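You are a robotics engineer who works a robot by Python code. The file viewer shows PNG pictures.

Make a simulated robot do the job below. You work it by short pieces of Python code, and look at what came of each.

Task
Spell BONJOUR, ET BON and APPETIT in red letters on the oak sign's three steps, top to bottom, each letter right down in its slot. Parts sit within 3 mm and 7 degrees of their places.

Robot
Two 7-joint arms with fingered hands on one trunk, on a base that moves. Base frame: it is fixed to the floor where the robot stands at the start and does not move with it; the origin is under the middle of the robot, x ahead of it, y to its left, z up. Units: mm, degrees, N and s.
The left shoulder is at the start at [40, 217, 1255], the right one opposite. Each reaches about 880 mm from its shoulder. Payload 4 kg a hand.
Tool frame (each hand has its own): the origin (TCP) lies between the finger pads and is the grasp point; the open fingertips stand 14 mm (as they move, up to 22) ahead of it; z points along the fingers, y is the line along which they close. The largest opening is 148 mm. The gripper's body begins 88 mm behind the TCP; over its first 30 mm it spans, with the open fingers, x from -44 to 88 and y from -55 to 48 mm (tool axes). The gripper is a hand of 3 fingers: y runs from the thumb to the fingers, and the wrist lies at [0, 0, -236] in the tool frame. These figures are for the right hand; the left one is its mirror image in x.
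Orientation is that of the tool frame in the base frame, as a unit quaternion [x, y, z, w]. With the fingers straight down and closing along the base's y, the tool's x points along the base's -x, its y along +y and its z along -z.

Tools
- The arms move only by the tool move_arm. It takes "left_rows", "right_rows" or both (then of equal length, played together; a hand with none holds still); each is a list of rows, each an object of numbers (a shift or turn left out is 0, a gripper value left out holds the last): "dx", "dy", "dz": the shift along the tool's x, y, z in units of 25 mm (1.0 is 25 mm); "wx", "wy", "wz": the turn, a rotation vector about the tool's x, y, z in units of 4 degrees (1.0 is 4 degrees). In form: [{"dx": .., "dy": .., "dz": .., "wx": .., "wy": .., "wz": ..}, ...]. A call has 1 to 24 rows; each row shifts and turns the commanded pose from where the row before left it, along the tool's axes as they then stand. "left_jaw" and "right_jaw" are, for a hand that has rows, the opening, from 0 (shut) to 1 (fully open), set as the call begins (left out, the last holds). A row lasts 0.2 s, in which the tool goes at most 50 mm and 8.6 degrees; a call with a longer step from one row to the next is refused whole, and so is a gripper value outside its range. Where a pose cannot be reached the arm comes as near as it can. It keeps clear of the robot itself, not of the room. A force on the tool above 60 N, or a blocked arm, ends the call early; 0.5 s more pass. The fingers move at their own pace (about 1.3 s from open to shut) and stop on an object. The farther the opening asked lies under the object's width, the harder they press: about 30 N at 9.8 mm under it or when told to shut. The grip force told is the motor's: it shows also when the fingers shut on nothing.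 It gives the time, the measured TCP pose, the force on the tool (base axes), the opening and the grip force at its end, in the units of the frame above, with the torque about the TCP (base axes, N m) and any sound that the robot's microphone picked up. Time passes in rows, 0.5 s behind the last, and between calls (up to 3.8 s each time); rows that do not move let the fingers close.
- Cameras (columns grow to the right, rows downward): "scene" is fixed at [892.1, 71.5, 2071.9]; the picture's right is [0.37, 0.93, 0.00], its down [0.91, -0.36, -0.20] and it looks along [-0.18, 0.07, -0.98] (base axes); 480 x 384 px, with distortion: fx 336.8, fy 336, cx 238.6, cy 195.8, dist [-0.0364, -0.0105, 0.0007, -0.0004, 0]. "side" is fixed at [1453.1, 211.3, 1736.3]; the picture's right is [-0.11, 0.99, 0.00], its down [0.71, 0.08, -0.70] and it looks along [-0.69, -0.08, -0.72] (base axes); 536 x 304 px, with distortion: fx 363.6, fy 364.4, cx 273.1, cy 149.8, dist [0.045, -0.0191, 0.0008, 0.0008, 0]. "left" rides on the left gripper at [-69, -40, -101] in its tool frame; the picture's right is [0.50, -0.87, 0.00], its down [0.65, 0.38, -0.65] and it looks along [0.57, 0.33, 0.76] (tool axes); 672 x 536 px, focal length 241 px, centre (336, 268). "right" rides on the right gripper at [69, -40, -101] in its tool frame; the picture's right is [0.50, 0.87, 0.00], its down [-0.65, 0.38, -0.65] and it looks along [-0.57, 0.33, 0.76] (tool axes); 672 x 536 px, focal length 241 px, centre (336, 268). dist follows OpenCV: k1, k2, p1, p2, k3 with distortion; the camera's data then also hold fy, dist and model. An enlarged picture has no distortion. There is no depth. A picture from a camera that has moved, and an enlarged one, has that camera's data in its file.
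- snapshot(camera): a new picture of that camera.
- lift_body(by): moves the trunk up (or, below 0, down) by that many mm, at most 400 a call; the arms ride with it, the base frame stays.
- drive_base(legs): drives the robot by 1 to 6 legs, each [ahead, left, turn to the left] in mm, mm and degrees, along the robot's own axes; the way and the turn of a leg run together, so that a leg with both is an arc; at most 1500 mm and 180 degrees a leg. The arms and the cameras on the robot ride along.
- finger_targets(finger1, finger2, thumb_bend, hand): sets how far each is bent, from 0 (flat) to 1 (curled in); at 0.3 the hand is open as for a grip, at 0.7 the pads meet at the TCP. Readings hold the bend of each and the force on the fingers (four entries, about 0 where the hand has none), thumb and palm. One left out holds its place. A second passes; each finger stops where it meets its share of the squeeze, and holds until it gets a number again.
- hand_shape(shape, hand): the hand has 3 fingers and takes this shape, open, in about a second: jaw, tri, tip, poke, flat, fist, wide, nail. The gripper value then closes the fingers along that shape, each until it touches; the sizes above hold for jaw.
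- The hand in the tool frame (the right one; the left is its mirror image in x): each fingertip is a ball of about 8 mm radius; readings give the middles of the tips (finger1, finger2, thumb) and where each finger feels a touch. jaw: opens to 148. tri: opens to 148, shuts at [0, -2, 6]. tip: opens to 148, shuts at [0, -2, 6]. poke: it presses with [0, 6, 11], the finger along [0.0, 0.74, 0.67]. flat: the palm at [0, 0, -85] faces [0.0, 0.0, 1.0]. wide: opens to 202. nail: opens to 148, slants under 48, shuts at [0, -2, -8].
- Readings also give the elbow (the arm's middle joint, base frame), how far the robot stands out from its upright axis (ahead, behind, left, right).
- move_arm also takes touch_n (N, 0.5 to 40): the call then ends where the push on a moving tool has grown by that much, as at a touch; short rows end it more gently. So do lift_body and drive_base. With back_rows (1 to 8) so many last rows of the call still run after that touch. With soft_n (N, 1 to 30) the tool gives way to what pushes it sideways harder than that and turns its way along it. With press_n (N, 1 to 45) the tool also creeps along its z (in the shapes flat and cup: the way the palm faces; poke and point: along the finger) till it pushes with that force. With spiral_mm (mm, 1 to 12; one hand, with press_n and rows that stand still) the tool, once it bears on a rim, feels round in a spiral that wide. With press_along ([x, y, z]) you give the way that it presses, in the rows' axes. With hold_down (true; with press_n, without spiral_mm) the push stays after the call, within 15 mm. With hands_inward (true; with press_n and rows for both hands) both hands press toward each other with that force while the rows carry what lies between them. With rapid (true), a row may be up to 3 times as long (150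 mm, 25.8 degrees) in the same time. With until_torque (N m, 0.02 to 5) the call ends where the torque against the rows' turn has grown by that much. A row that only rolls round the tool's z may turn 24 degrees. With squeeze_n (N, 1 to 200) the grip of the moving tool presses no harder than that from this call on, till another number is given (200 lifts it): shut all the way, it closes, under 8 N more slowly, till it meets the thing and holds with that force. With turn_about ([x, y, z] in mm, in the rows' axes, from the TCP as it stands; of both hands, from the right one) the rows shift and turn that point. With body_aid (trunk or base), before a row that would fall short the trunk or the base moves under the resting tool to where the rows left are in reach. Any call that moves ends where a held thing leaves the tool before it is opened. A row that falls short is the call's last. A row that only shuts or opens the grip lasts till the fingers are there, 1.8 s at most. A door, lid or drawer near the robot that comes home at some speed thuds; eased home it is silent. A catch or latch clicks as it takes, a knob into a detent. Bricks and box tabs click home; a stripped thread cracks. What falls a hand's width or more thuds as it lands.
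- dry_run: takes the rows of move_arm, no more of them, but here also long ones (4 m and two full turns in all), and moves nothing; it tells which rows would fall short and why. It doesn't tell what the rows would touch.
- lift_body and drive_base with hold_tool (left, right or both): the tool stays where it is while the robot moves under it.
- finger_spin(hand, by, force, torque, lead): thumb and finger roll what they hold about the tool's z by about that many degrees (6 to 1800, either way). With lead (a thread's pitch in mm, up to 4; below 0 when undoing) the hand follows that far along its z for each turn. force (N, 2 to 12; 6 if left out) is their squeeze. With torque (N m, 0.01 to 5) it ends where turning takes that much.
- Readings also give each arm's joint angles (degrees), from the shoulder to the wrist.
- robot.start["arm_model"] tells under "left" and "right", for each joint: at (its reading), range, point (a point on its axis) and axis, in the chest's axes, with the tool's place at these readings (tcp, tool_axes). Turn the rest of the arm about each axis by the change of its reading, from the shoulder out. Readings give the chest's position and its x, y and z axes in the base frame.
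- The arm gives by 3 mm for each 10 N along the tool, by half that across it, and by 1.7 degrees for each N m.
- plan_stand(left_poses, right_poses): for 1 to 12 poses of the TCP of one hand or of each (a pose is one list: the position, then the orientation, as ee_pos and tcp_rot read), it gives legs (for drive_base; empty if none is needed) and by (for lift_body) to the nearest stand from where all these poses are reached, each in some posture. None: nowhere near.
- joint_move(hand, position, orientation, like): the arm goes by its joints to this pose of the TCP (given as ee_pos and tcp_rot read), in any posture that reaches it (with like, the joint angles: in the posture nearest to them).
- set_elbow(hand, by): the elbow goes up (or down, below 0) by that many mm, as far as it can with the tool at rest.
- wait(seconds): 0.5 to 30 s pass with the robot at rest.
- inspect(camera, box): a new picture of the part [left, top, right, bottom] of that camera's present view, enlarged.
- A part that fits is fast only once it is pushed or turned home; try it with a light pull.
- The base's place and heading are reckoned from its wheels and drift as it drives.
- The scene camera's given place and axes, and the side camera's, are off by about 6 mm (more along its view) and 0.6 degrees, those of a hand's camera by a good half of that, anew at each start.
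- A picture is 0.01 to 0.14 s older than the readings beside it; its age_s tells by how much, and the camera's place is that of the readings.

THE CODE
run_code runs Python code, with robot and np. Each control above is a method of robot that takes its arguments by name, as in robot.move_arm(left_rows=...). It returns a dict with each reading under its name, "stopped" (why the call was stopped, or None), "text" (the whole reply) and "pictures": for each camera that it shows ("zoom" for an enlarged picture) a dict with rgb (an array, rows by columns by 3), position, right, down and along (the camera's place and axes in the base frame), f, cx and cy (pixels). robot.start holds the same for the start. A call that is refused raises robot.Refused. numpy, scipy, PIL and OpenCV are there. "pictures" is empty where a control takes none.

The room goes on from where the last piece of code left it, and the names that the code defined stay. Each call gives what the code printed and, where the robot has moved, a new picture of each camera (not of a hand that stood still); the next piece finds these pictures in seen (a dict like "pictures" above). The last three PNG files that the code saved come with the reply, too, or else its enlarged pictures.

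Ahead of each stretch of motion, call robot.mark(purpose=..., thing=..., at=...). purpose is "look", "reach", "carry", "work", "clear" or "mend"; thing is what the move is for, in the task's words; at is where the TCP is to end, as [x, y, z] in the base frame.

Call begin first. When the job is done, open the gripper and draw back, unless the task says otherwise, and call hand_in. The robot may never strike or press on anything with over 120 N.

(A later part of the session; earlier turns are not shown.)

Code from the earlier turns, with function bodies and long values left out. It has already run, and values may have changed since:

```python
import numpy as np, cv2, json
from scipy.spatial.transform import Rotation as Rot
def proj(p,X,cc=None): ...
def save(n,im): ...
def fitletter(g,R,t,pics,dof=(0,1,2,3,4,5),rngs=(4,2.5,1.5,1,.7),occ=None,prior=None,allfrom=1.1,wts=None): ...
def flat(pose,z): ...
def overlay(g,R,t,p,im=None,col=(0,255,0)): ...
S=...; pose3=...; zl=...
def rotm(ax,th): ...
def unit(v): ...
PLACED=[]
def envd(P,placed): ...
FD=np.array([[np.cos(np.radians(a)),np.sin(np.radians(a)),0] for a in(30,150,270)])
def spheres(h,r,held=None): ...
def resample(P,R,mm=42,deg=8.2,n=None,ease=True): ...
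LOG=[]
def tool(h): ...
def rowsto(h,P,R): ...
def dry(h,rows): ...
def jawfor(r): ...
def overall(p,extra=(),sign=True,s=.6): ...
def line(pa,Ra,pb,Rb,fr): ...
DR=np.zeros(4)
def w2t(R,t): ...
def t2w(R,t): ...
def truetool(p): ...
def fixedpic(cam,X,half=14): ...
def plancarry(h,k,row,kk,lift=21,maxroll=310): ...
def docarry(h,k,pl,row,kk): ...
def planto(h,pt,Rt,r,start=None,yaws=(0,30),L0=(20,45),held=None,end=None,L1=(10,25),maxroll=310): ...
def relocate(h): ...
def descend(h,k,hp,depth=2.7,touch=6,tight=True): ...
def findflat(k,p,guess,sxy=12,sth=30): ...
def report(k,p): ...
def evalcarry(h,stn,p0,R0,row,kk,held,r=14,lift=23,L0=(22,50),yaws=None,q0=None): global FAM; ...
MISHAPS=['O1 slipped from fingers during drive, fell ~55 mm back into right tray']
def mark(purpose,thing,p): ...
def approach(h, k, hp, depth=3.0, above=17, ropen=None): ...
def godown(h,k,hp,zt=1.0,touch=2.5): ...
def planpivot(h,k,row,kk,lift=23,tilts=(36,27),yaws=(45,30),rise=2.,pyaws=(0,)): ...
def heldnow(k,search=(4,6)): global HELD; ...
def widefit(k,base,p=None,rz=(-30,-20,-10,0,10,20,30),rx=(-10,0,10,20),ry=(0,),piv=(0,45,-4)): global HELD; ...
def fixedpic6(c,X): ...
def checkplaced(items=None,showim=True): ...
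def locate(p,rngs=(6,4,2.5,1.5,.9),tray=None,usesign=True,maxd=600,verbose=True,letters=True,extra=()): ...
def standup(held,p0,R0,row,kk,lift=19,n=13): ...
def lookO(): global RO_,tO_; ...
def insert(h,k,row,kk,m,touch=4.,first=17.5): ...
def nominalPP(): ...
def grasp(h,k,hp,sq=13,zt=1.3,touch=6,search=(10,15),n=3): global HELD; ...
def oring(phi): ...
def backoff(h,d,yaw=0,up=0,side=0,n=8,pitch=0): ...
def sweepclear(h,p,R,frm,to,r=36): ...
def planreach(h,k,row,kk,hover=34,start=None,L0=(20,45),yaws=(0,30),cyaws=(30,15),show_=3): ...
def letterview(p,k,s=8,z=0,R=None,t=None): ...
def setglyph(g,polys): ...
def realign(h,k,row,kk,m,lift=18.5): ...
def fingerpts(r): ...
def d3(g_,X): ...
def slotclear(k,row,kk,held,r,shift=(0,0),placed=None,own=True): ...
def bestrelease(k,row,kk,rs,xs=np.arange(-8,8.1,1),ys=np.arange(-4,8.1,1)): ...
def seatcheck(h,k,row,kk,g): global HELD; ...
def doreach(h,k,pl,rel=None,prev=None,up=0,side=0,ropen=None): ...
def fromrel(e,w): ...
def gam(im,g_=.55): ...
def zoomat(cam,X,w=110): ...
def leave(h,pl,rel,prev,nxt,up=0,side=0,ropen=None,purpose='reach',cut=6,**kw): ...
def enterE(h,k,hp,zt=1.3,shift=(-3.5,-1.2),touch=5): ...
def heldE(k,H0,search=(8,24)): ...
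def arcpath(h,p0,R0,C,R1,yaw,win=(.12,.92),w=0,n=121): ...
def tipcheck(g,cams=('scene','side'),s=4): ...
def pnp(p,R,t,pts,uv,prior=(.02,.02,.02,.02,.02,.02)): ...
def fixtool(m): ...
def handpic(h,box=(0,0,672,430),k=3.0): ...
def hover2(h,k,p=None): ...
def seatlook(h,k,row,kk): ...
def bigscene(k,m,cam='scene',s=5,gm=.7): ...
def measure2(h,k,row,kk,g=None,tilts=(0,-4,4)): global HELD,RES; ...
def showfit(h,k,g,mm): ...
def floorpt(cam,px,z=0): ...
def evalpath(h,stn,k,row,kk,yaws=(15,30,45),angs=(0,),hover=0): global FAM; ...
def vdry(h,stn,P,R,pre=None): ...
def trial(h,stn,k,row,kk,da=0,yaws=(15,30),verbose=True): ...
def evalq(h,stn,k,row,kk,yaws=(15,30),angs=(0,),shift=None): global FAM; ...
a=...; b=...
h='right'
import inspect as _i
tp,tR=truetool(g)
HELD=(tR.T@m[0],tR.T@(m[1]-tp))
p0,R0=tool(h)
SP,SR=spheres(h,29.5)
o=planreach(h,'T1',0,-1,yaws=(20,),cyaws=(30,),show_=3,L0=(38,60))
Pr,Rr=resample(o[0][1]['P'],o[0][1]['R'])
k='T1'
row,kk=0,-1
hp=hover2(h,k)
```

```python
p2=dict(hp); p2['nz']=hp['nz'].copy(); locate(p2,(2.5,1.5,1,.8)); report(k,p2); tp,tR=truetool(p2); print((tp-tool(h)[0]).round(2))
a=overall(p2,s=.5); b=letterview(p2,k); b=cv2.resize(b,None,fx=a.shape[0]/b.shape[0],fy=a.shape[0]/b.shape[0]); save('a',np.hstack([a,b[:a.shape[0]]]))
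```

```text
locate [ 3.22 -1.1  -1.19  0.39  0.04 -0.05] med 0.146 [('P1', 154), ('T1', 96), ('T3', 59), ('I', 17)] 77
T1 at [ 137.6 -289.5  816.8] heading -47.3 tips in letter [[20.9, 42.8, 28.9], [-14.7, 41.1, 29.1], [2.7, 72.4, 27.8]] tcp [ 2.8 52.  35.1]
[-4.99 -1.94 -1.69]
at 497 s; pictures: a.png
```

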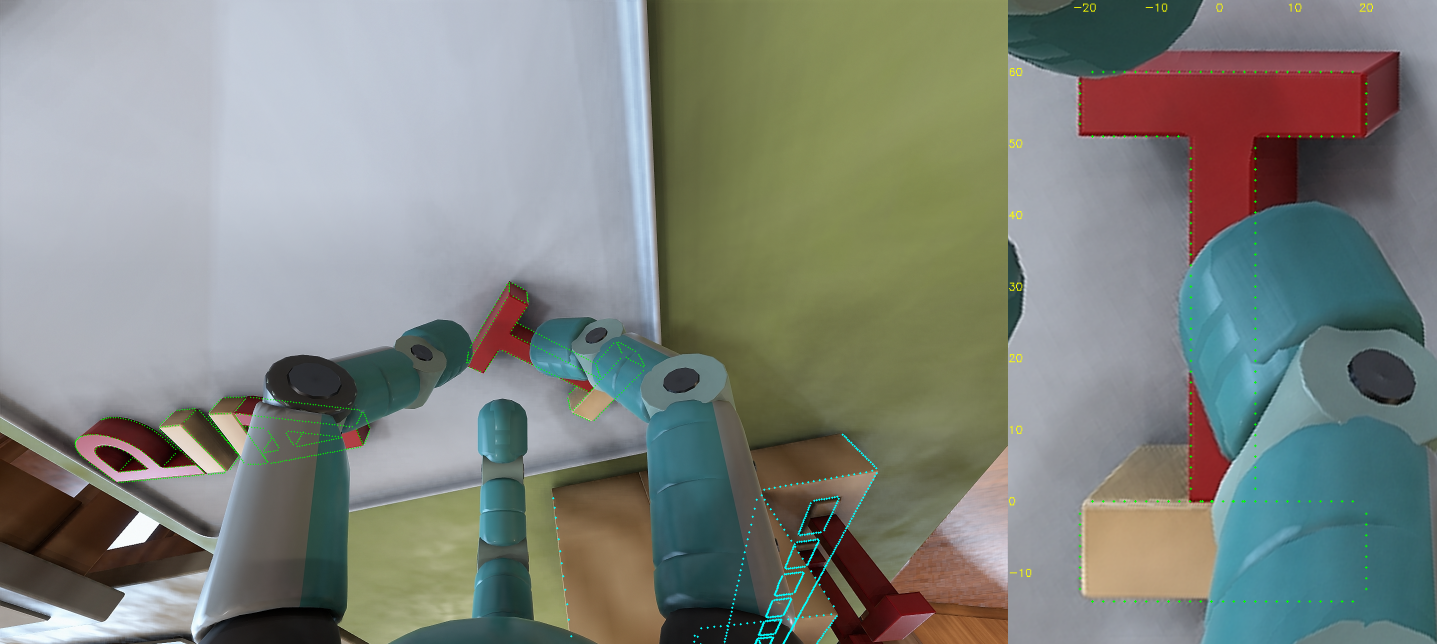

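```python
r=grasp(h,k,hp,14,zt=1.3)
```

```text
err above [-0.3  0.1  0.9]
right t 499.1 stop None p [ 175.2 -323.   821. ] z [ 0.  0. -1.] F [0.7, -0.2, 0.5] gap 25.6 grip 0.0 ff [0.0, 0.0, 0.1, 0.0, 0.0, 0.1] 
   tips [[18.1, 9.2, 6.3], [-17.5, 11.0, 5.8], [-0.3, -20.3, 7.4]] r [20.3 20.7 20.3] q [  37.   60.  -28.   66.  100. -111.  -63.] elb [ -69. -463. 1066.]
    right joints allow a turn about the tool's z of : [230.0, -110.0]
err [-2.1  2.2  0.6]
right t 500.5 stop None p [ 175.8 -323.5  818.8] z [ 0.  0. -1.] F [0.8, -0.3, 0.2] gap 13.2 grip 13.6 ff [11.6, 10.5, 0.0, 0.0, 12.8, 0.0] 
   tips [[10.8, 7.2, 5.0], [-8.6, 7.0, 3.3], [0.3, -12.8, 5.4]] r [13.  11.1 12.8] q [  37.   60.  -28.   65.  100. -110.  -63.] elb [ -73. -459. 1064.]
    left_mean force : [0.25, 0.09, -0.16]
    right_mean force : [-0.05, -0.06, 0.27]
    right_touch : [[6.8, 5.5, 5.6], [-7.0, 4.9, 5.2], [0.0, -8.5, 5.3]]
    right joints allow a turn about the tool's z of : [230.0, -110.0]
TCP above face -0.3
held n [107] med 0.07 tips in letter [[11.7, 44.3, -6.0], [-7.7, 43.9, -4.0], [0.6, 64.0, -5.7]] sdf [6.7 3.2 4. ] turn [-1.6 -0.9 -1.6]
at 501 s; pictures: scene, right, side, b.png
```

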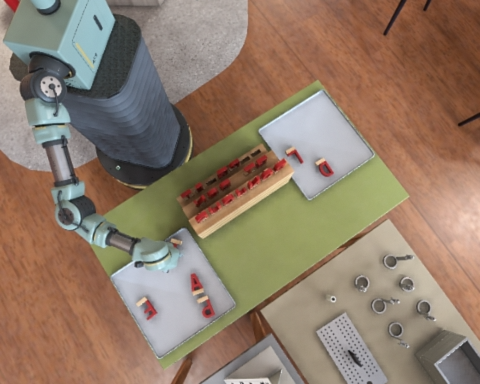

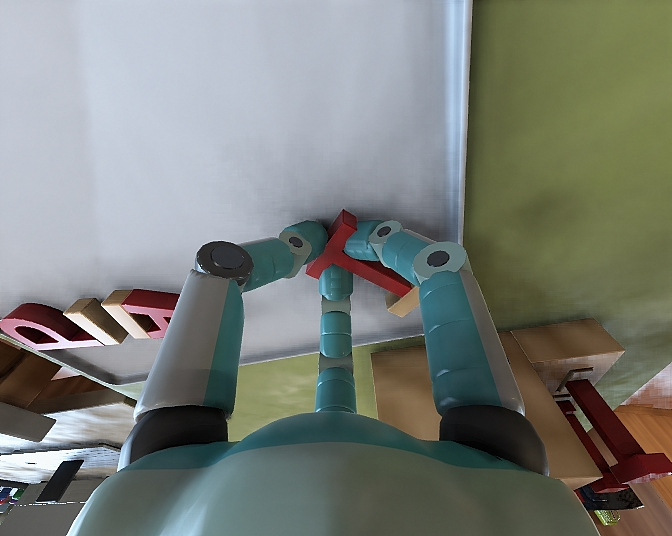

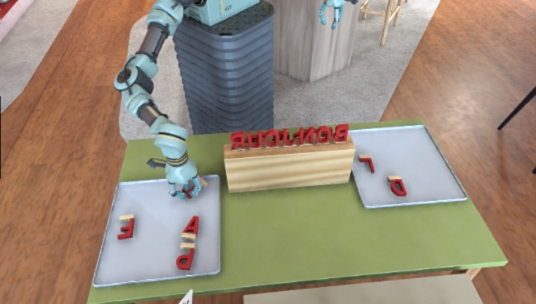

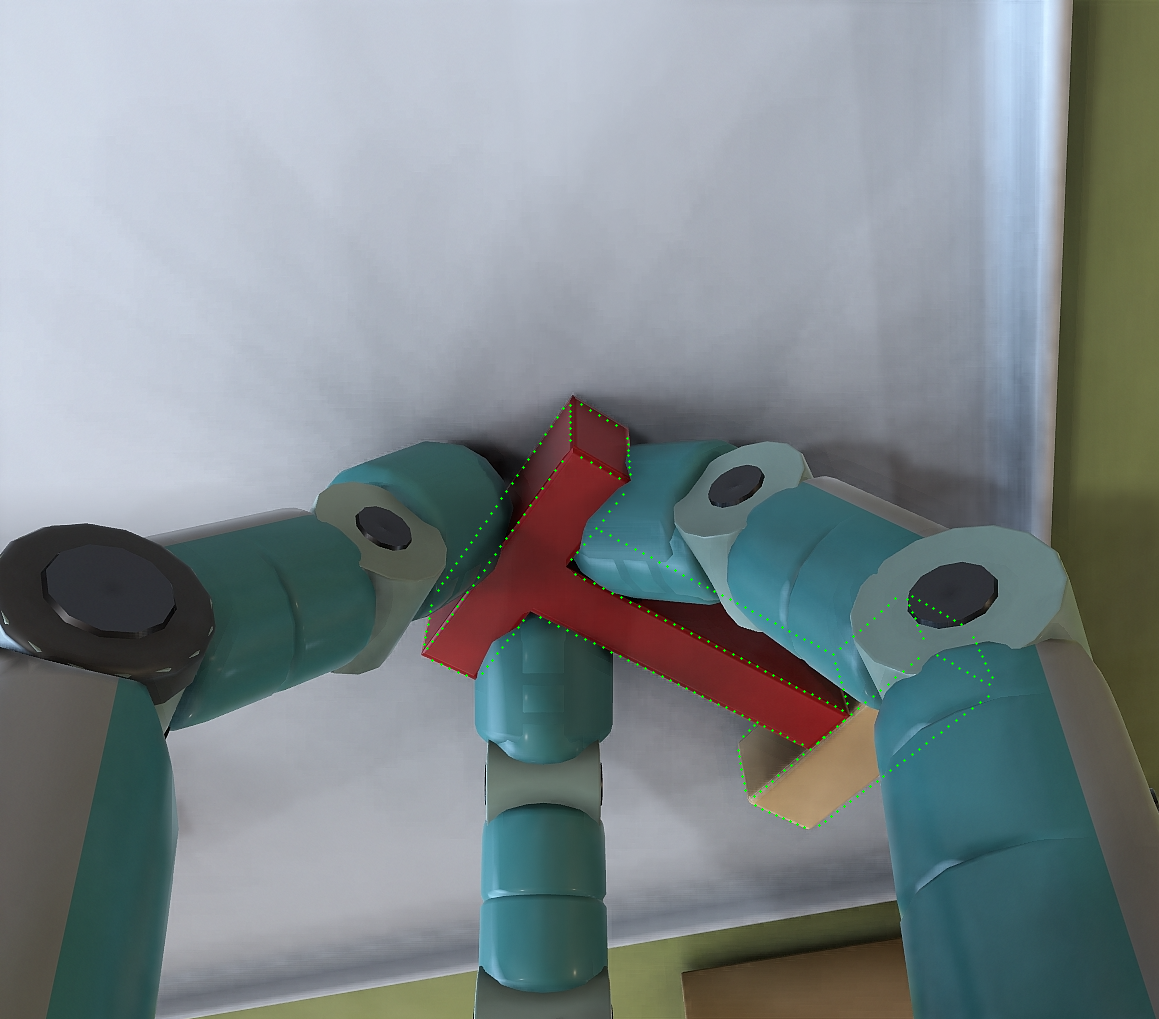

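```python
pl=plancarry(h,k,row,kk,lift=24); print(pl is not None and len(resample(pl['P'],pl['R'])[0]))
for r_ in (12.5,17,20.5): print(r_,{a:b.round(1).tolist() for a,b in slotclear(k,row,kk,HELD,r_).items()})
# clearance to the neighbours while 24 mm up
F,Rr_=fingerpts(12.5); X=(F-HELD[1])@HELD[0]
for z in (24,12,0): print(z,[(k2,(d3(k2[0],X+[(kk2-kk)*51,z,0])-Rr_).min().round(1)) for k2,r2,kk2 in PLACED if r2==row and abs(kk2-kk)<1.6])
```

```text
carry roll -49 len 465 m 18 jump 16 viol 2 [  27.   29.  -65.  106.   -6. -134.  -44.] dry: None
20
12.5 {'own': [-2.6, -2.8, -4.6], 'I': [10.6, 41.1, 30.6], 'E2': [35.5, 7.4, 24.0], 'step': [23.7, 22.3, 57.4]}
17 {'own': [-0.4, 0.4, -0.1], 'I': [9.2, 45.2, 31.4], 'E2': [39.7, 4.7, 24.7], 'step': [22.9, 21.3, 61.9]}
20.5 {'own': [1.2, 2.3, 3.4], 'I': [7.6, 48.5, 32.3], 'E2': [43.0, 2.9, 25.6], 'step': [22.1, 20.3, 65.4]}
24 [('I', np.float64(5.9)), ('E2', np.float64(2.2))]
12 [('I', np.float64(6.0)), ('E2', np.float64(2.4))]
0 [('I', np.float64(10.6)), ('E2', np.float64(7.4))]
at 501 s; pictures: scene, side
```

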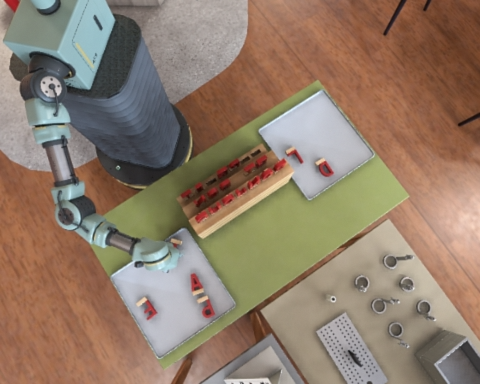

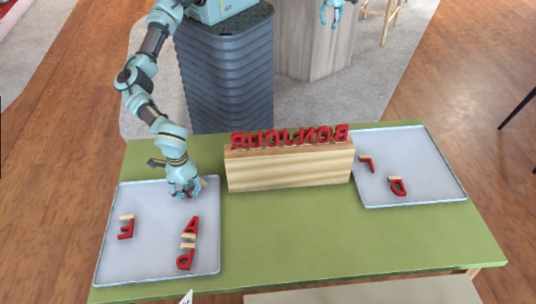

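```python
r=docarry(h,k,pl,row,kk); g,m=measure2(h,k,row,kk)
```

```text
rows 20 err [  37.3 -164.7   27.2] [14.66 78.24 -5.76]
right t 502.6 stop stopped in row 9 (right hand): the held thing left the tool; the commanded pose is now the measured one p [  52.2 -216.5  932.9] z [ 0.23  0.09 -0.97] F [0.1, 0.3, -0.6] gap 9.7 grip 14.2 ff [0.0, 0.1, 0.0, 0.0, 0.0, 0.0] 
   tips [[6.3, 3.1, 3.4], [-6.8, 3.4, 2.6], [-0.3, -8.2, 3.8]] r [7.  7.6 8.2] q [  35.   70.  -30.  118.  106. -119.  -50.] elb [ -79. -503. 1103.]
    right joints allow a turn about the tool's z of : [220.0, -140.0]
    heard : thud
    stopped in row 9 (right hand) : the held thing left the tool; the commanded pose is now the measured one
locate [ 5.6   1.5   2.32  0.27 -0.35  0.21] med 0.187 [('R', 42), ('B1', 42), ('N1', 55), ('T2', 40), ('O2', 37), ('T3', 38)] 193
as held [array([ -34.7, -149.1,   96.2]), array([14.7, 78. , -6.2])]
  fit [array([ -36.6, -153.3,   95.8]), array([11.1, 77.1, -2.3])] [23, 11, 8] 0.24
  fit [array([ -36. , -153.8,   91.9]), array([11.4, 73.5, -1.3])] [22, 10, 7] 0.22
  fit [array([ -37.7, -152.3,   99.7]), array([10.5, 82. , -4.8])] [30, 10, 10] 0.19
best  [array([ -37.7, -152.3,   99.7]), array([10.5, 82. , -4.8])]
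at 503 s; pictures: scene, right, side, a.png, b.png
```

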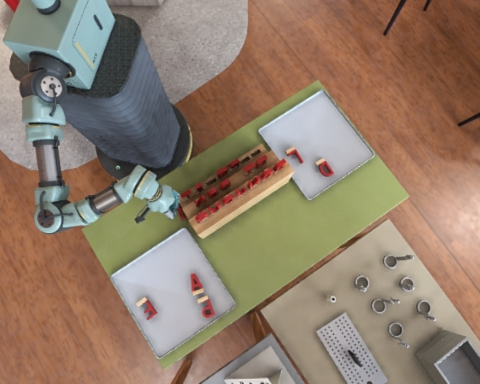

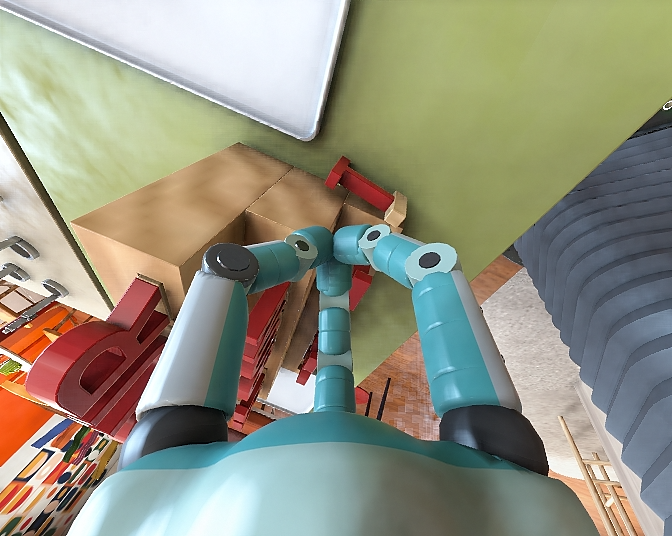

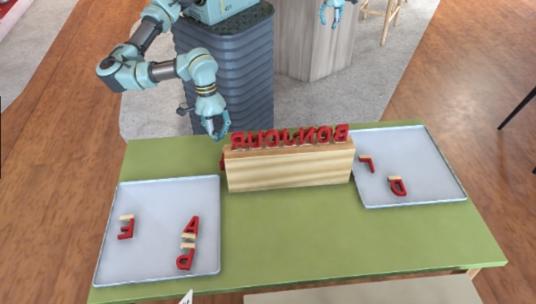

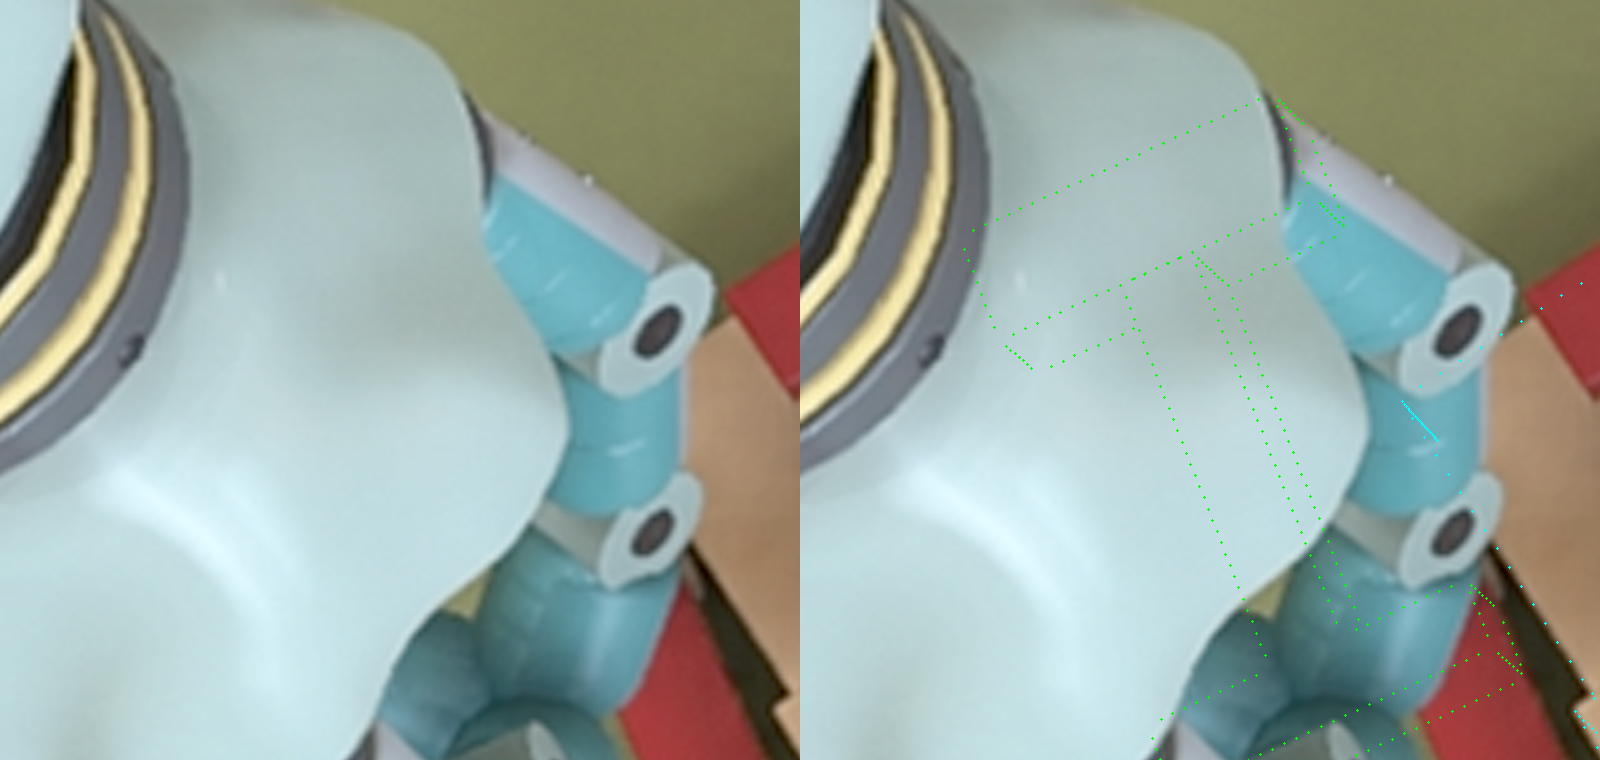

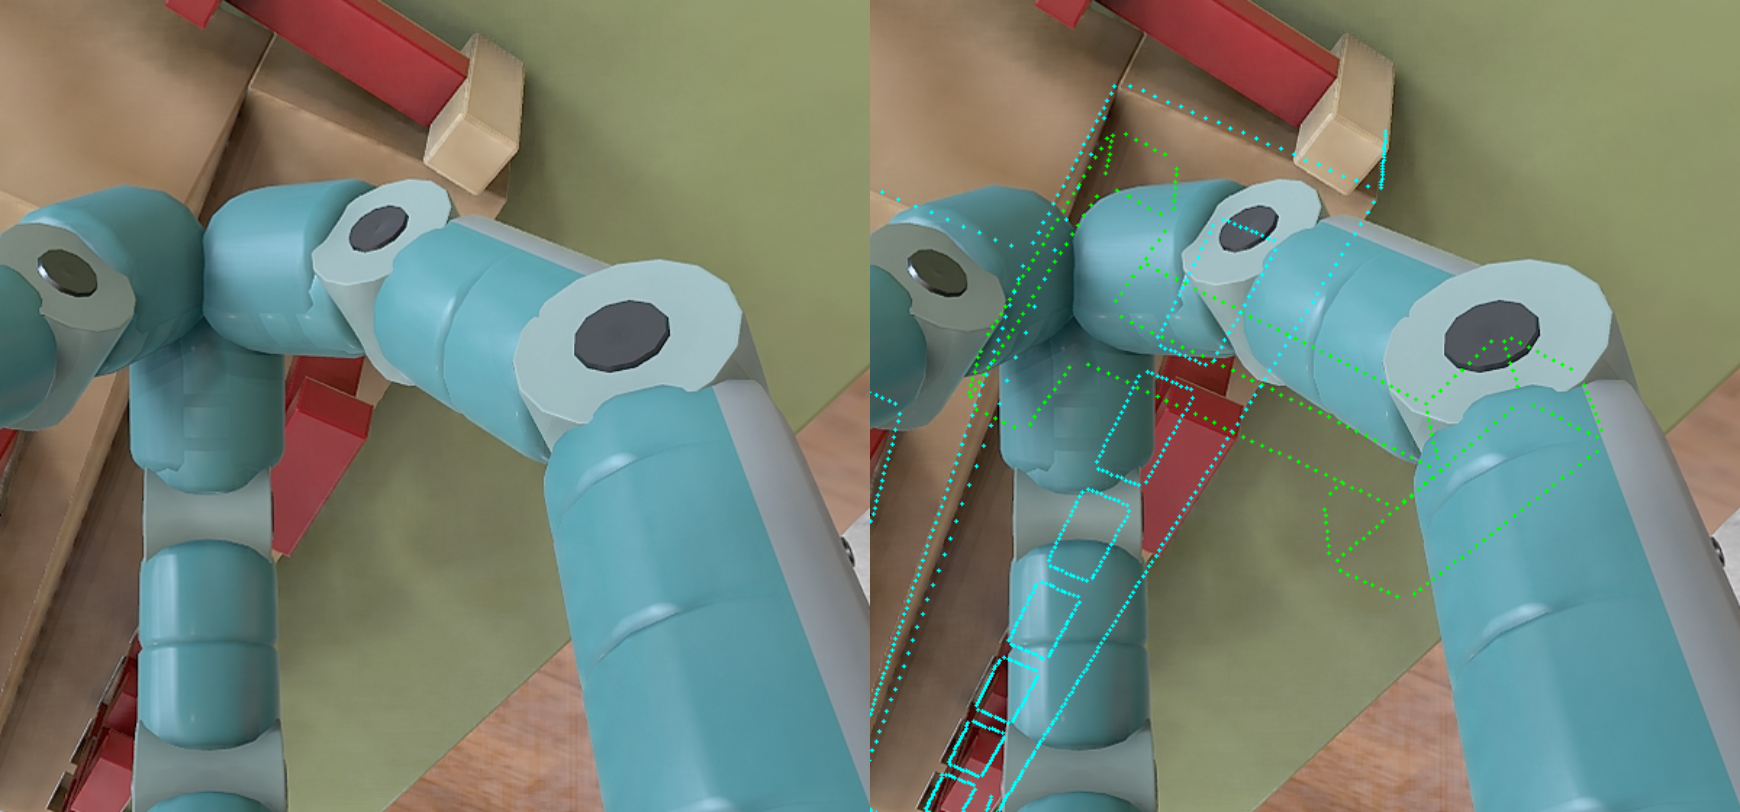

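```python
MISHAPS.append('T1 slipped out of the fingers during the carry, fell ~100 mm, landed on its edge on the table beside the right end of the sign')
g=handpic(h,(0,0,672,536),3); g['dr']=DR.copy(); locate(g,(4,3,2,1.2,.8)); gT=g
gz=handpic(h,(290,130,440,250),6); gz['dr']=DR.copy(); save('a',gz['rgb'])
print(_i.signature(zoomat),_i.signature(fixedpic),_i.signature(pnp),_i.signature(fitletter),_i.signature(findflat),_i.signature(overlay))
c=t2w(np.eye(3),np.array([45,-205,820.]))[1]
ps=[fixedpic(c_,c) for c_ in ('scene','side')]; save('b',np.hstack([cv2.resize(p_['rgb'],(800,800)) for p_ in ps]))
```

```text
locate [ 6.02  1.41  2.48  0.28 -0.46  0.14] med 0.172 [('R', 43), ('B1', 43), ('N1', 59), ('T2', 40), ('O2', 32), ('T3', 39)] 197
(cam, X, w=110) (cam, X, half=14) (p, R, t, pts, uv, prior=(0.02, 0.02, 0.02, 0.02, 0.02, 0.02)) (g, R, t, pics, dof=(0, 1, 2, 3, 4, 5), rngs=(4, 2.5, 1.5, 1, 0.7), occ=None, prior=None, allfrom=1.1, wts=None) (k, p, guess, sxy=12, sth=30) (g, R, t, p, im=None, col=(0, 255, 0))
at 503 s; pictures: a.png, b.png
```

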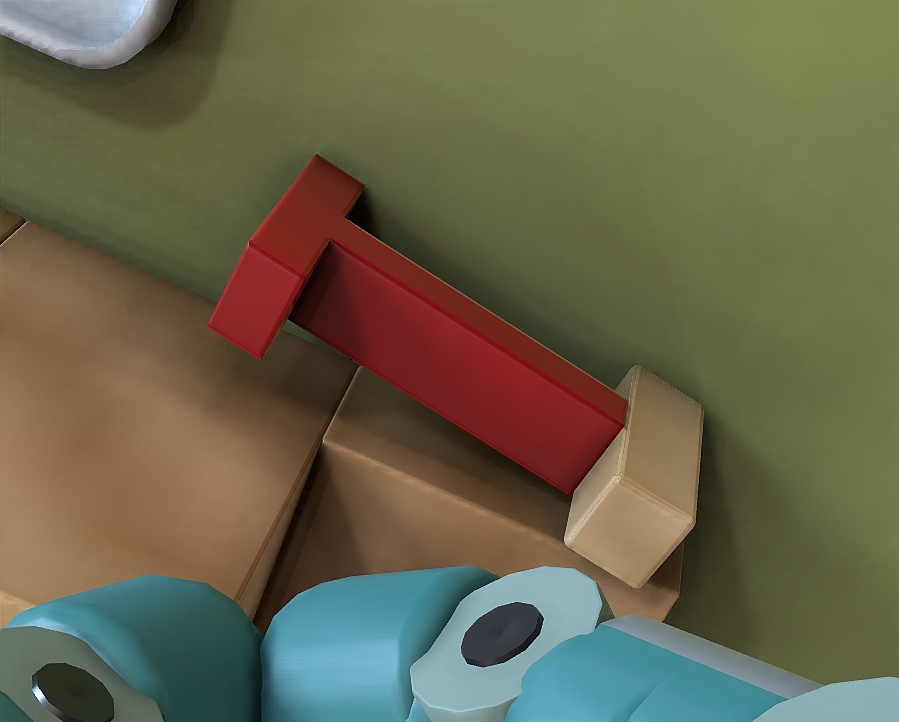

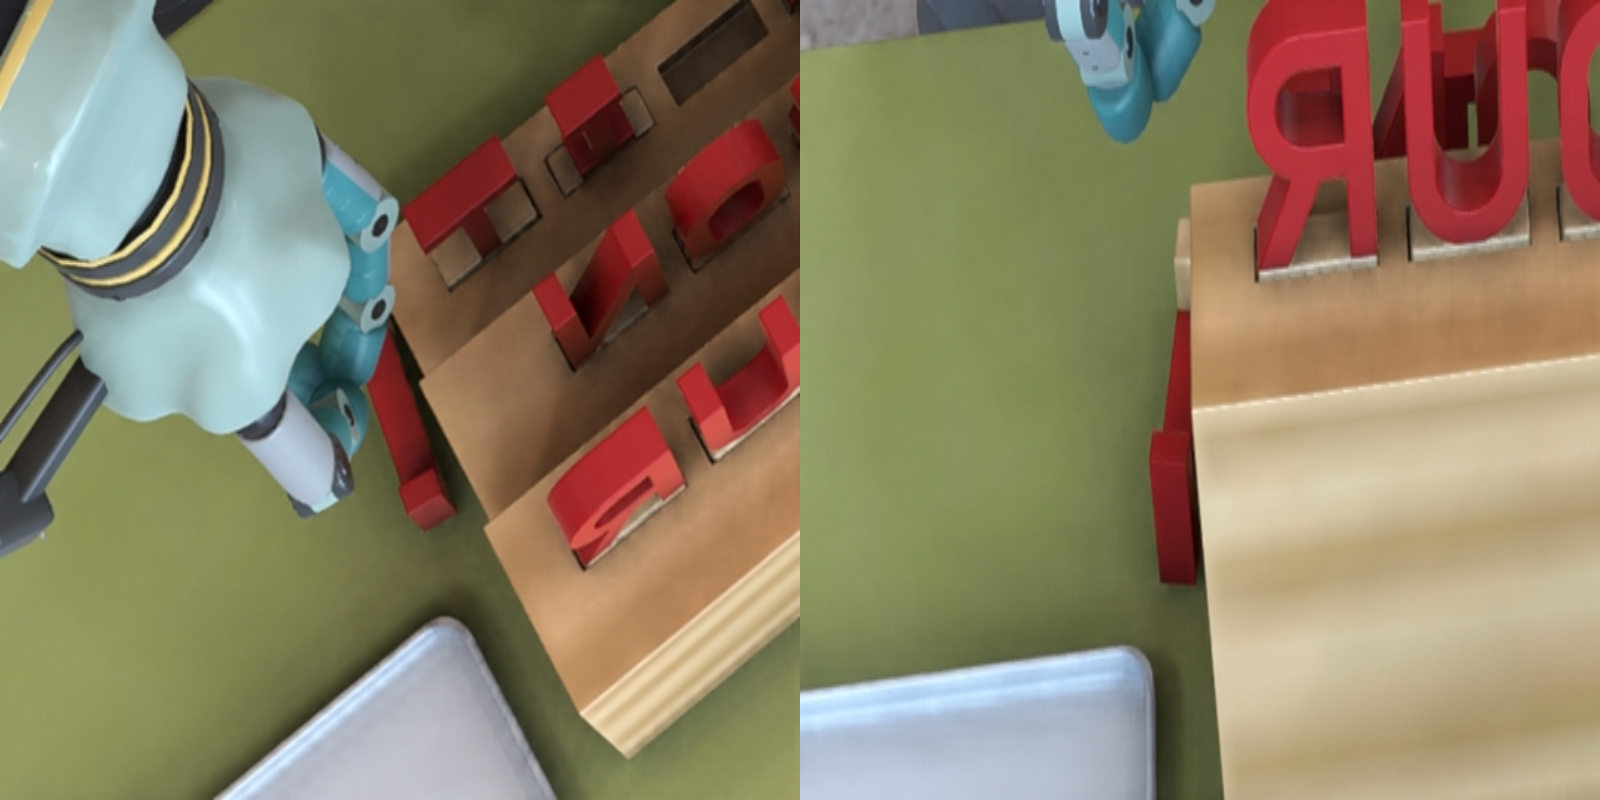

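```python
Pr,Rr=resample(pl['P'],pl['R']); Rl,tl=HELD
cn=np.array([[-20,-14,-13.5],[20,-14,-13.5],[-20,60,-13.5],[20,60,-13.5]])
for P_,R_ in list(zip(Pr,Rr))[:10]:
    X=P_+(cn@Rl.T+tl)@R_.T; print(P_.round(),'foot',X[0].round(),X[1].round(),'env',envd(X,PLACED).round())
print(LOG[-1][1][:1500])
```

```text
[ 176. -323.  833.] foot [ 148. -261.  822.] [ 118. -287.  822.] env [4. 5. 2. 3.]
[ 168. -319.  859.] foot [ 139. -257.  848.] [ 110. -285.  848.] env [30. 30. 29. 29.]
[ 143. -303.  884.] foot [ 106. -245.  871.] [  81. -276.  870.] env [50. 58. 55. 54.]
[ 116. -285.  902.] foot [  73. -232.  887.] [  52. -266.  885.] env [37. 71. 73. 71.]
[  90. -264.  916.] foot [  42. -217.  899.] [  25. -253.  895.] env [28. 67. 54. 86.]
[  66. -239.  927.] foot [  14. -198.  908.] [   2. -236.  903.] env [30. 64. 34. 66.]
[  46. -209.  936.] foot [ -10. -174.  914.] [ -17. -213.  908.] env [33. 53. 33. 43.]
[  29. -174.  942.] foot [ -29. -146.  916.] [ -31. -185.  910.] env [49. 50. 32. 39.]
[  18. -136.  945.] foot [ -40. -113.  915.] [ -38. -152.  908.] env [59. 54. 44. 42.]
[ 13. -97. 945.] foot [-43. -78. 909.] [ -37. -117.  901.] env [60. 51. 50. 43.]
t: 502.6
left_ee_pos: [-182.3, 294.2, 930.1]
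left_tcp_rot: [0.805, -0.593, 0.0, 0.007]
left_wrist_force: [-0.2, -0.3, -0.1]
left_torque: [0.01, -0.01, 0.03]
left_finger_gap: 47.3
left_gripper_force: 0.0
left_shape: tri
left_bend: [0.57, 0.58, 0.57]
left_finger forces: [0.0, 0.1, 0.0, 0.0, 0.1, 0.0]
left_fingertips: [[-26.1, 16.4, 6.4], [27.3, 15.3, 6.3], [-0.5, -30.8, 5.8]]
left_joint angles: [19.2, 100.2, -35.9, 132.6, 111.4, -85.6, -155.4]
left_elbow: [-424.5, 189.7, 1257.5]
right_ee_pos: [631.6, -61.1, 932.9]
right_tcp_rot: [0.708, -0.695, 0.027, -0.123]
right_wrist_force: [0.1, 0.3, -0.6]
right_torque: [0.03, 0.05, -0.01]
right_finger_gap: 9.7
right_gripper_force: 14.2
right_shape: tri
right_bend: [0.71, 0.71, 0.68]
right_finger forces: [0.0, 0.1, 0.0, 0.0, 0.0, 0.0]
right_fingertips: [[6.3, 3.1, 3.4], [-6.8, 3.4, 2.6], [-0.3, -8.2, 3.8]]
right_joint angles: [35.0, 69.5, -29.8, 118.0, 105.7, -118.7, -49.6]
right_elbow: [567.9, -369.7, 1103.5]
right joints allow a turn about the tool's z of: [220.0, -140.0]
trunk travel left (down, up): [-375.0, 130.0]
robot x, y, heading: [31.0, -176.7, 55.8]
stands out: [464.0, 276.0, 652.0, 632.0]
chest position: [31.7, -174.0, 1203.0]
chest axes: [[0.5606, 0.8281, -0.0026], [-0.8281, 0.5606, 0.0001], [0.0015, 0.0021, 1.0]]
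heard: thud
stopped in row 9 (right hand): the held thing left the tool; the commanded pose is now the measured one
at 503 s; pictures: none, as the robot has not moved
```

```python
gz['nz']=gT['nz'].copy()
res=[]
for v0,u0,hd in ((18,-197,-8),(22,-200,-8),(15,-200,-6)):
    up_=np.array([np.cos(np.radians(hd)),np.sin(np.radians(hd)),0]); x_=np.array([0,0,1.]); z_=np.cross(x_,up_)
    R_=np.c_[x_,up_,z_]; t_=np.array([v0,u0,802.4+20])+z_*6.75
    Rw,tw=t2w(R_,t_); im=gz['rgb'].copy(); overlay('T',Rw,tw,gz,im); res.append(im)
save('a',np.hstack(res[:2])); print(z_)
```

```text
[ 0.1   0.99 -0.  ]
at 503 s; pictures: a.png
```

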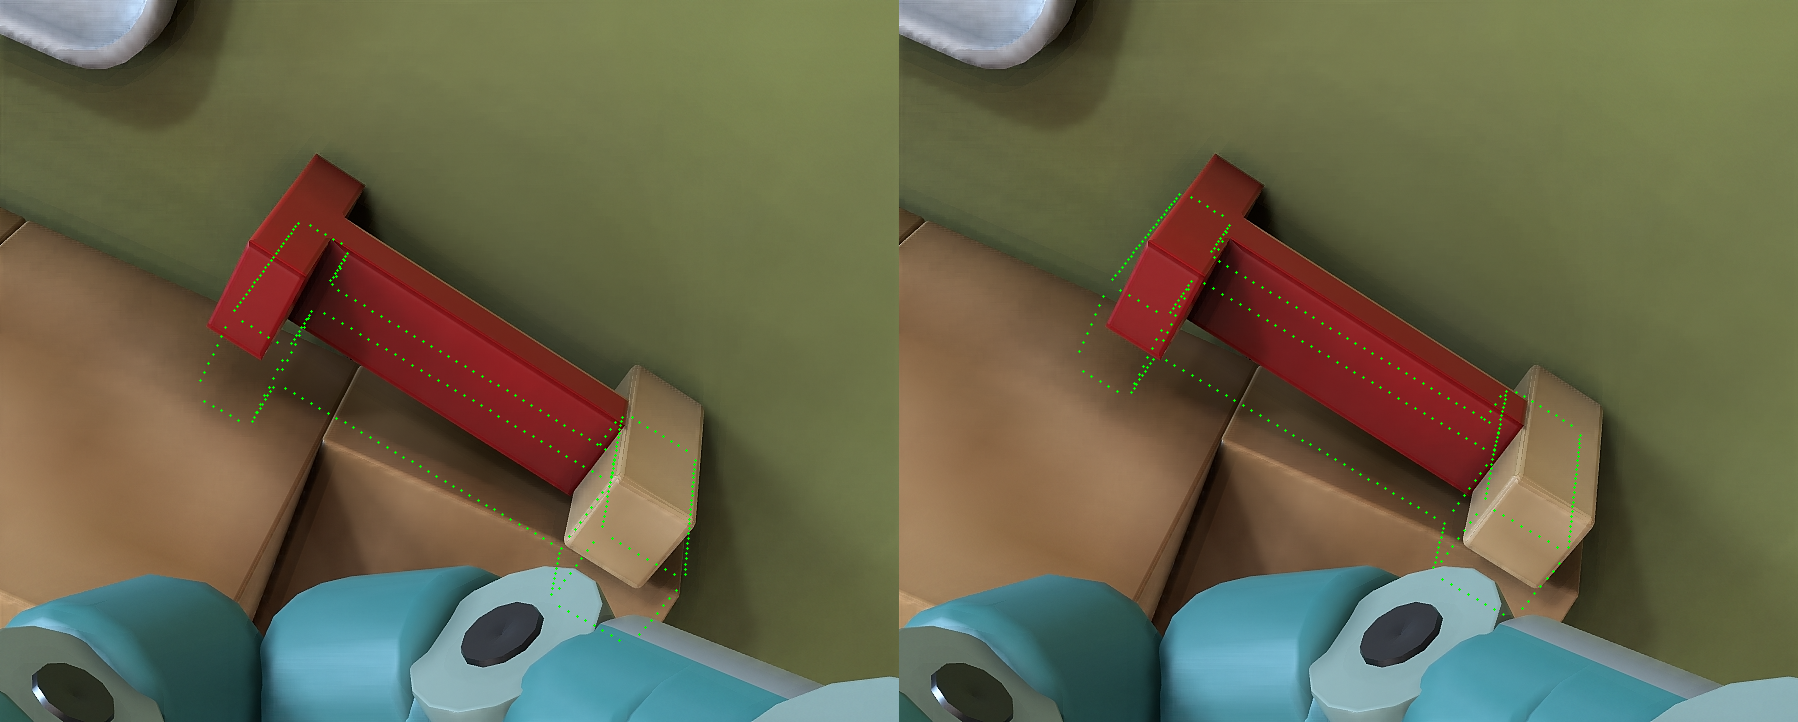

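```python
print(np.round(S,1))
# letter frame: x up (vertical), y along length, z toward +u ; face z=0 is the one toward the sign
pts=np.array([[-20,60,-13.5],[20,60,-13.5],[20,60,0],[20,51,0],[20,51,-13.5],[20,-14,0],[20,-14,-13.5],[20,0,0],[20,0,-13.5],[-20,0,-13.5],[-20,-14,-13.5]],float)
uv=np.array([[317,154],[250,243],[208,327],[262,359],[304,277],[640,588],[696,523],[565,541],[620,476],[637,365],[704,409]],float)
Rw,tw=t2w(R_,np.array([18,-205,822.4])+z_*6.75)
out=pnp(gz,Rw,tw,pts,uv); print(len(out)); Rw,tw=out[:2]; print(w2t(Rw,tw)[0].round(3),w2t(Rw,tw)[1].round(1))
Rw,tw,inf=fitletter('T',Rw,tw,[gz]+ps,rngs=(2,1.2,.8,.6),prior=[.02]*6); mT=w2t(Rw,tw); print(mT[0].round(3),mT[1].round(1),inf['n'],inf['med'])
im=gz['rgb'].copy(); overlay('T',Rw,tw,gz,im); ims=[]
for p_ in ps:
    a=p_['rgb'].copy(); overlay('T',Rw,tw,p_,a); ims.append(cv2.resize(a,(722,722)))
save('a',np.hstack([im[:722]]+ims))
```

```text
[538.9 138.2  12.3 802.5 390.   60.   60.   59.   28.2  93.3 158.5  41.4  15.   51.   21. ]
pnp res px [-1.   3.1 -0.5 -0.9  0.5 -2.   1.2 -0.2  2.5  0.9  0.6  3.7  2.5  1.3 -3.1  2.1 -3.1 -3.1 -2.2 -3.3  2.2 -1.6]
2
[[-0.    0.99  0.17]
 [-0.01 -0.17  0.99]
 [ 1.    0.    0.01]] [  20.7 -197.1  818. ]
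[[ 0.    0.98  0.17]
 [ 0.01 -0.17  0.98]
 [ 1.   -0.   -0.01]] [  20.6 -198.4  821.6] [155, 192, 119] 0.19223645366610687
at 503 s; pictures: none, as the robot has not moved
```

```python
print(im.shape,[a.shape for a in ims]); save('c',np.hstack([im[:722]]+ims))
X=mT[1]+np.array([[20,-14,0],[20,0,0],[20,60,0],[20,51,0],[20,-14,-13.5],[20,60,-13.5]])@mT[0].T; print(X.round(1))
```

```text
(722, 899, 3) [(722, 722, 3), (722, 722, 3)]
[[   6.8 -195.9  841.6]
 [  20.6 -198.3  841.6]
 [  79.7 -208.7  841.6]
 [  70.9 -207.1  841.6]
 [   4.5 -209.2  841.7]
 [  77.4 -222.   841.6]]
at 503 s; pictures: none, as the robot has not moved
```

```python
save('c',cv2.resize(np.hstack([im[:722]]+ims),None,fx=.75,fy=.75,interpolation=cv2.INTER_AREA))
```

```text
at 503 s; pictures: c.png
```

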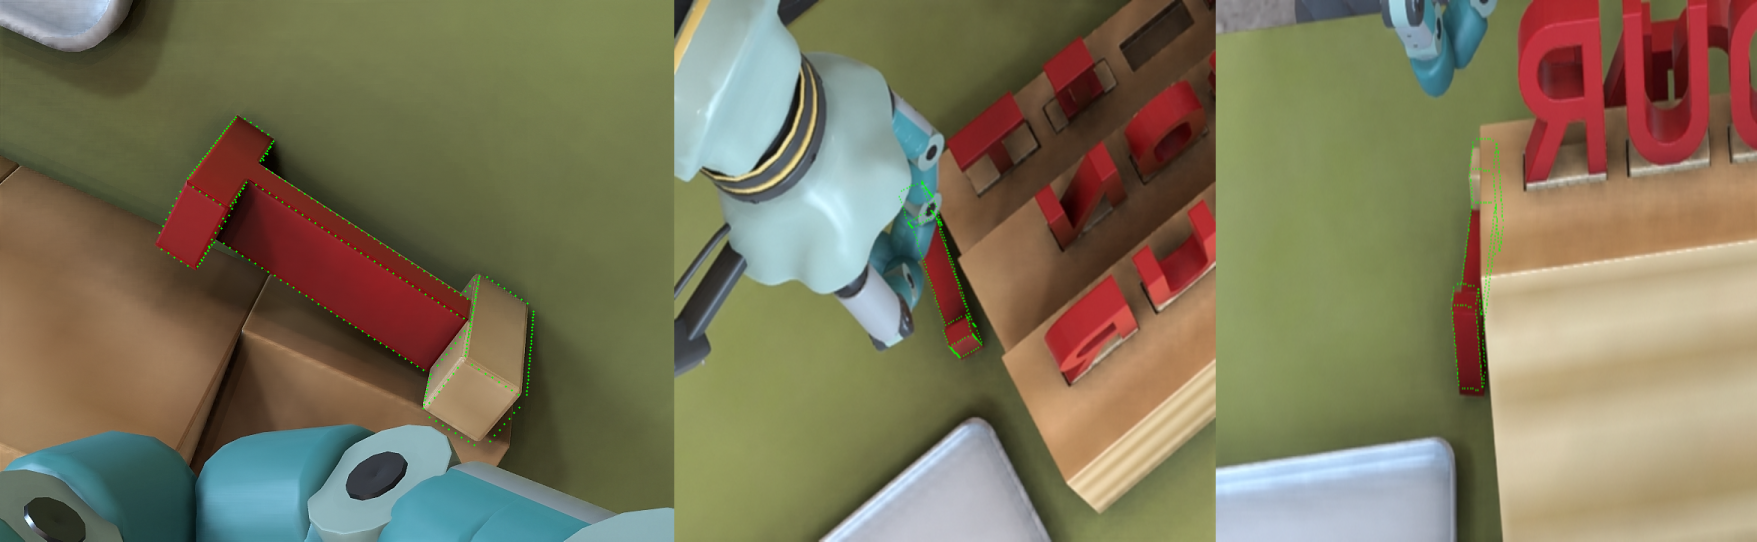

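```python
def facepatch(p,R,t,face,s=10):
    o,a,b,w,hh={'front':([-20,0,0],[1,0,0],[0,-1,0],40,14),'back':([20,0,-13.5],[-1,0,0],[0,-1,0],40,14),'left':([-20,0,-13.5],[0,0,1],[0,-1,0],13.5,14),'right':([20,0,0],[0,0,-1],[0,-1,0],13.5,14),'top':([-20,0,-13.5],[1,0,0],[0,0,1],40,13.5),'bottom':([-20,-14,0],[1,0,0],[0,0,-1],40,13.5)}[face]
    X,Y=np.meshgrid(np.arange(0,w,1/s),np.arange(0,hh,1/s)); P=(np.array(o)+X.reshape(-1,1)*a+Y.reshape(-1,1)*b)@R.T+t
    uv=proj(p,P).astype(np.float32).reshape(X.shape+(2,)); im=cv2.remap(p['rgb'],uv[...,0],uv[...,1],cv2.INTER_CUBIC); L=im.astype(np.float32).mean(2)
    L=cv2.GaussianBlur(L,(0,0),2.); B=cv2.GaussianBlur(L,(0,0),20); E=np.clip(128+(L/B-1)*2500,0,255).astype(np.uint8)
    out=np.zeros((300,410,3),np.uint8); out[:im.shape[0],:im.shape[1]]=im; out[150:150+im.shape[0],:im.shape[1]]=E[...,None]; cv2.putText(out,face,(330,295),0,.5,(255,255,0),1); return out
out=pnp(gz,Rw,tw,pts,uv); Rz_,tz_=out[:2]
R1,t1=flat(pose3['T1'],zl)
save('a',np.vstack([np.hstack([facepatch(gz,Rz_,tz_,f) for f in ('back','right','top')]),np.hstack([facepatch(hp,R1,t1,f) for f in ('front','right','top')])]))
```

```text
pnp res px [-1.   3.  -0.5 -0.9  0.5 -2.   1.2 -0.2  2.5  0.9  0.6  3.7  2.5  1.3 -3.1  2.1 -3.1 -3.1 -2.2 -3.3  2.2 -1.6]
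at 503 s; pictures: a.png
```

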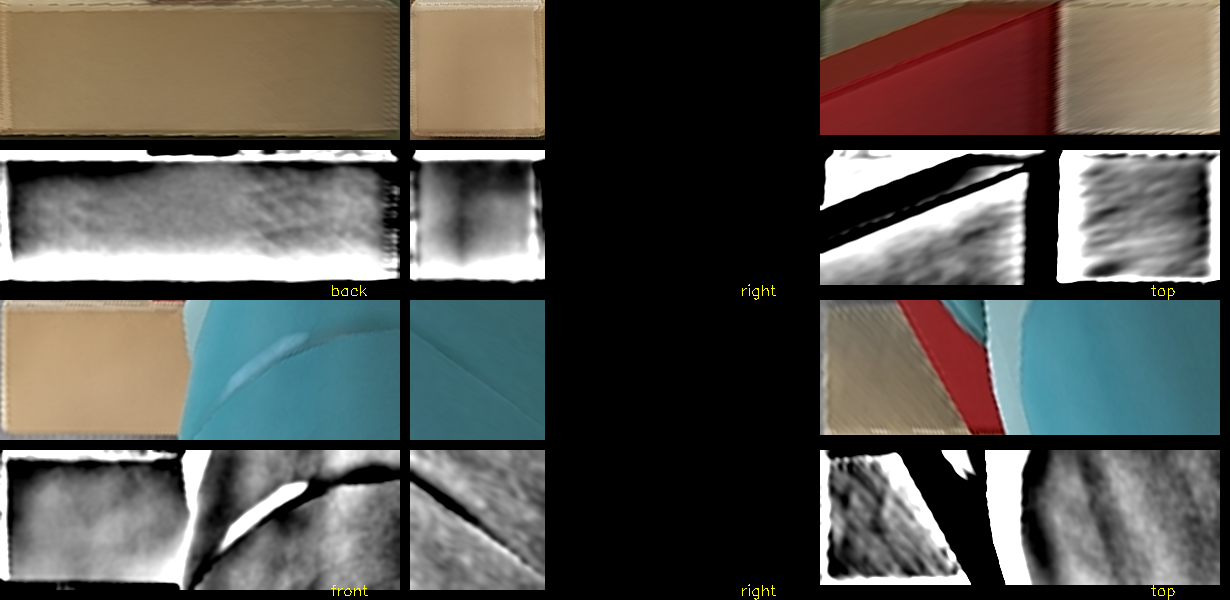

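```python
PURP='mend'; p0,R0=tool(h); tp,tR=truetool(gT); print('true-read',(tp-p0).round(1),np.degrees(Rot.from_matrix(tR@R0.T).as_rotvec()).round(2)); print(tR.round(2)); print(FD)
nT=mT[0][:,2].copy(); nT[2]=0; nT=unit(nT)
Rh=tR.copy(); 
Rh=rotm(np.array([1.,0,0]),-np.arcsin(Rh[1,2]))@Rh; print('z',Rh[:,2].round(2))
for rr in (36,42,50):
    F,Rr_=fingerpts(rr); tip=mT[1]+mT[0]@[20,-6.5,0]; tip[2]=842.6; tip=tip+nT*10.5
    ph=tip-Rh@F[1,0]; SP,SR=spheres(h,rr); X=ph+SP@Rh.T; d=envd(X,PLACED)-SR; j=np.argsort(d)[:4]
    XF=ph+F@Rh.T; dT=(d3('T',(XF-mT[1])@mT[0])-Rr_).min(1)
    print(rr,'TCP',ph.round(),'tips',XF[:,0].round().tolist(),'env',d[j].round(1),X[j].round().tolist(),'to T',dT.round(1))
```

```text
true-read [-5.5 -0.7 -2.3] [-0.2  -0.34 -0.41]
[[-0.19 -0.95  0.24]
 [-0.97  0.22  0.08]
 [-0.13 -0.22 -0.97]]
[[ 0.87  0.5   0.  ]
 [-0.87  0.5   0.  ]
 [-0.   -1.    0.  ]]
z [ 0.24  0.   -0.97]
36 TCP [  26. -221.  851.] tips [[4.0, -248.0, 839.0], [16.0, -187.0, 843.0], [61.0, -228.0, 854.0]] env [-1.9 -0.7  2.   2.4] [[17.0, -187.0, 839.0], [6.0, -180.0, 875.0], [-1.0, -174.0, 891.0], [12.0, -187.0, 858.0]] to T [29.9  2.2  7.8]
42 TCP [  27. -227.  852.] tips [[2.0, -258.0, 839.0], [16.0, -187.0, 843.0], [69.0, -235.0, 856.0]] env [-1.9  0.8  1.6  2.4] [[17.0, -187.0, 839.0], [7.0, -183.0, 875.0], [1.0, -179.0, 892.0], [12.0, -187.0, 858.0]] to T [40.3  2.2 11.8]
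50 TCP [  30. -234.  852.] tips [[-1.0, -272.0, 838.0], [16.0, -187.0, 843.0], [79.0, -244.0, 858.0]] env [-1.9  2.4  3.6  4.7] [[17.0, -187.0, 839.0], [12.0, -187.0, 858.0], [8.0, -187.0, 876.0], [4.0, -187.0, 892.0]] to T [54.1  2.2 19.5]
at 503 s; pictures: none, as the robot has not moved
```

```python
rr=48; F,Rr_=fingerpts(rr); tip=mT[1]+mT[0]@[20,-7,0]; tip[2]=842.6; tip=tip+nT*10.5; ph=tip-Rh@F[1,0]; off=tp-p0; Mo=R0@tR.T
pre=ph+[0,-2,18]; P=np.array([tp+(pre-tp)*np.array([a_,a_,b_]) for a_,b_ in ((.3,.08),(.65,.25),(.9,.5),(1,.75),(1,.93),(1,1))]); Rs=line(tp,tR,pre,Rh,[.2,.5,.8,1,1,1])[1]
for P_,R_ in zip([tp]+list(P),[tR]+list(Rs)):
    print(P_.round(),[round(float((envd(P_+spheres(h,r_)[0]@R_.T,PLACED)-spheres(h,r_)[1]).min()),1) for r_ in (8,25,48)])
rows=rowsto(h,P-off,[Mo@R_ for R_ in Rs]); print(dry(h,rows), jawfor(48))
```

```text
[  47. -217.  931.] [21.7, 21.4, 21.0]
[  41. -222.  926.] [23.5, 21.4, 15.0]
[  35. -228.  915.] [26.9, 22.8, 6.0]
[  31. -233.  900.] [31.9, 25.2, 3.3]
[  29. -234.  885.] [26.6, 20.7, 4.4]
[  29. -234.  874.] [17.2, 15.7, 4.4]
[  29. -234.  870.] [13.9, 13.9, 4.4]
None 0.5405405405405406
at 503 s; pictures: scene, side
```

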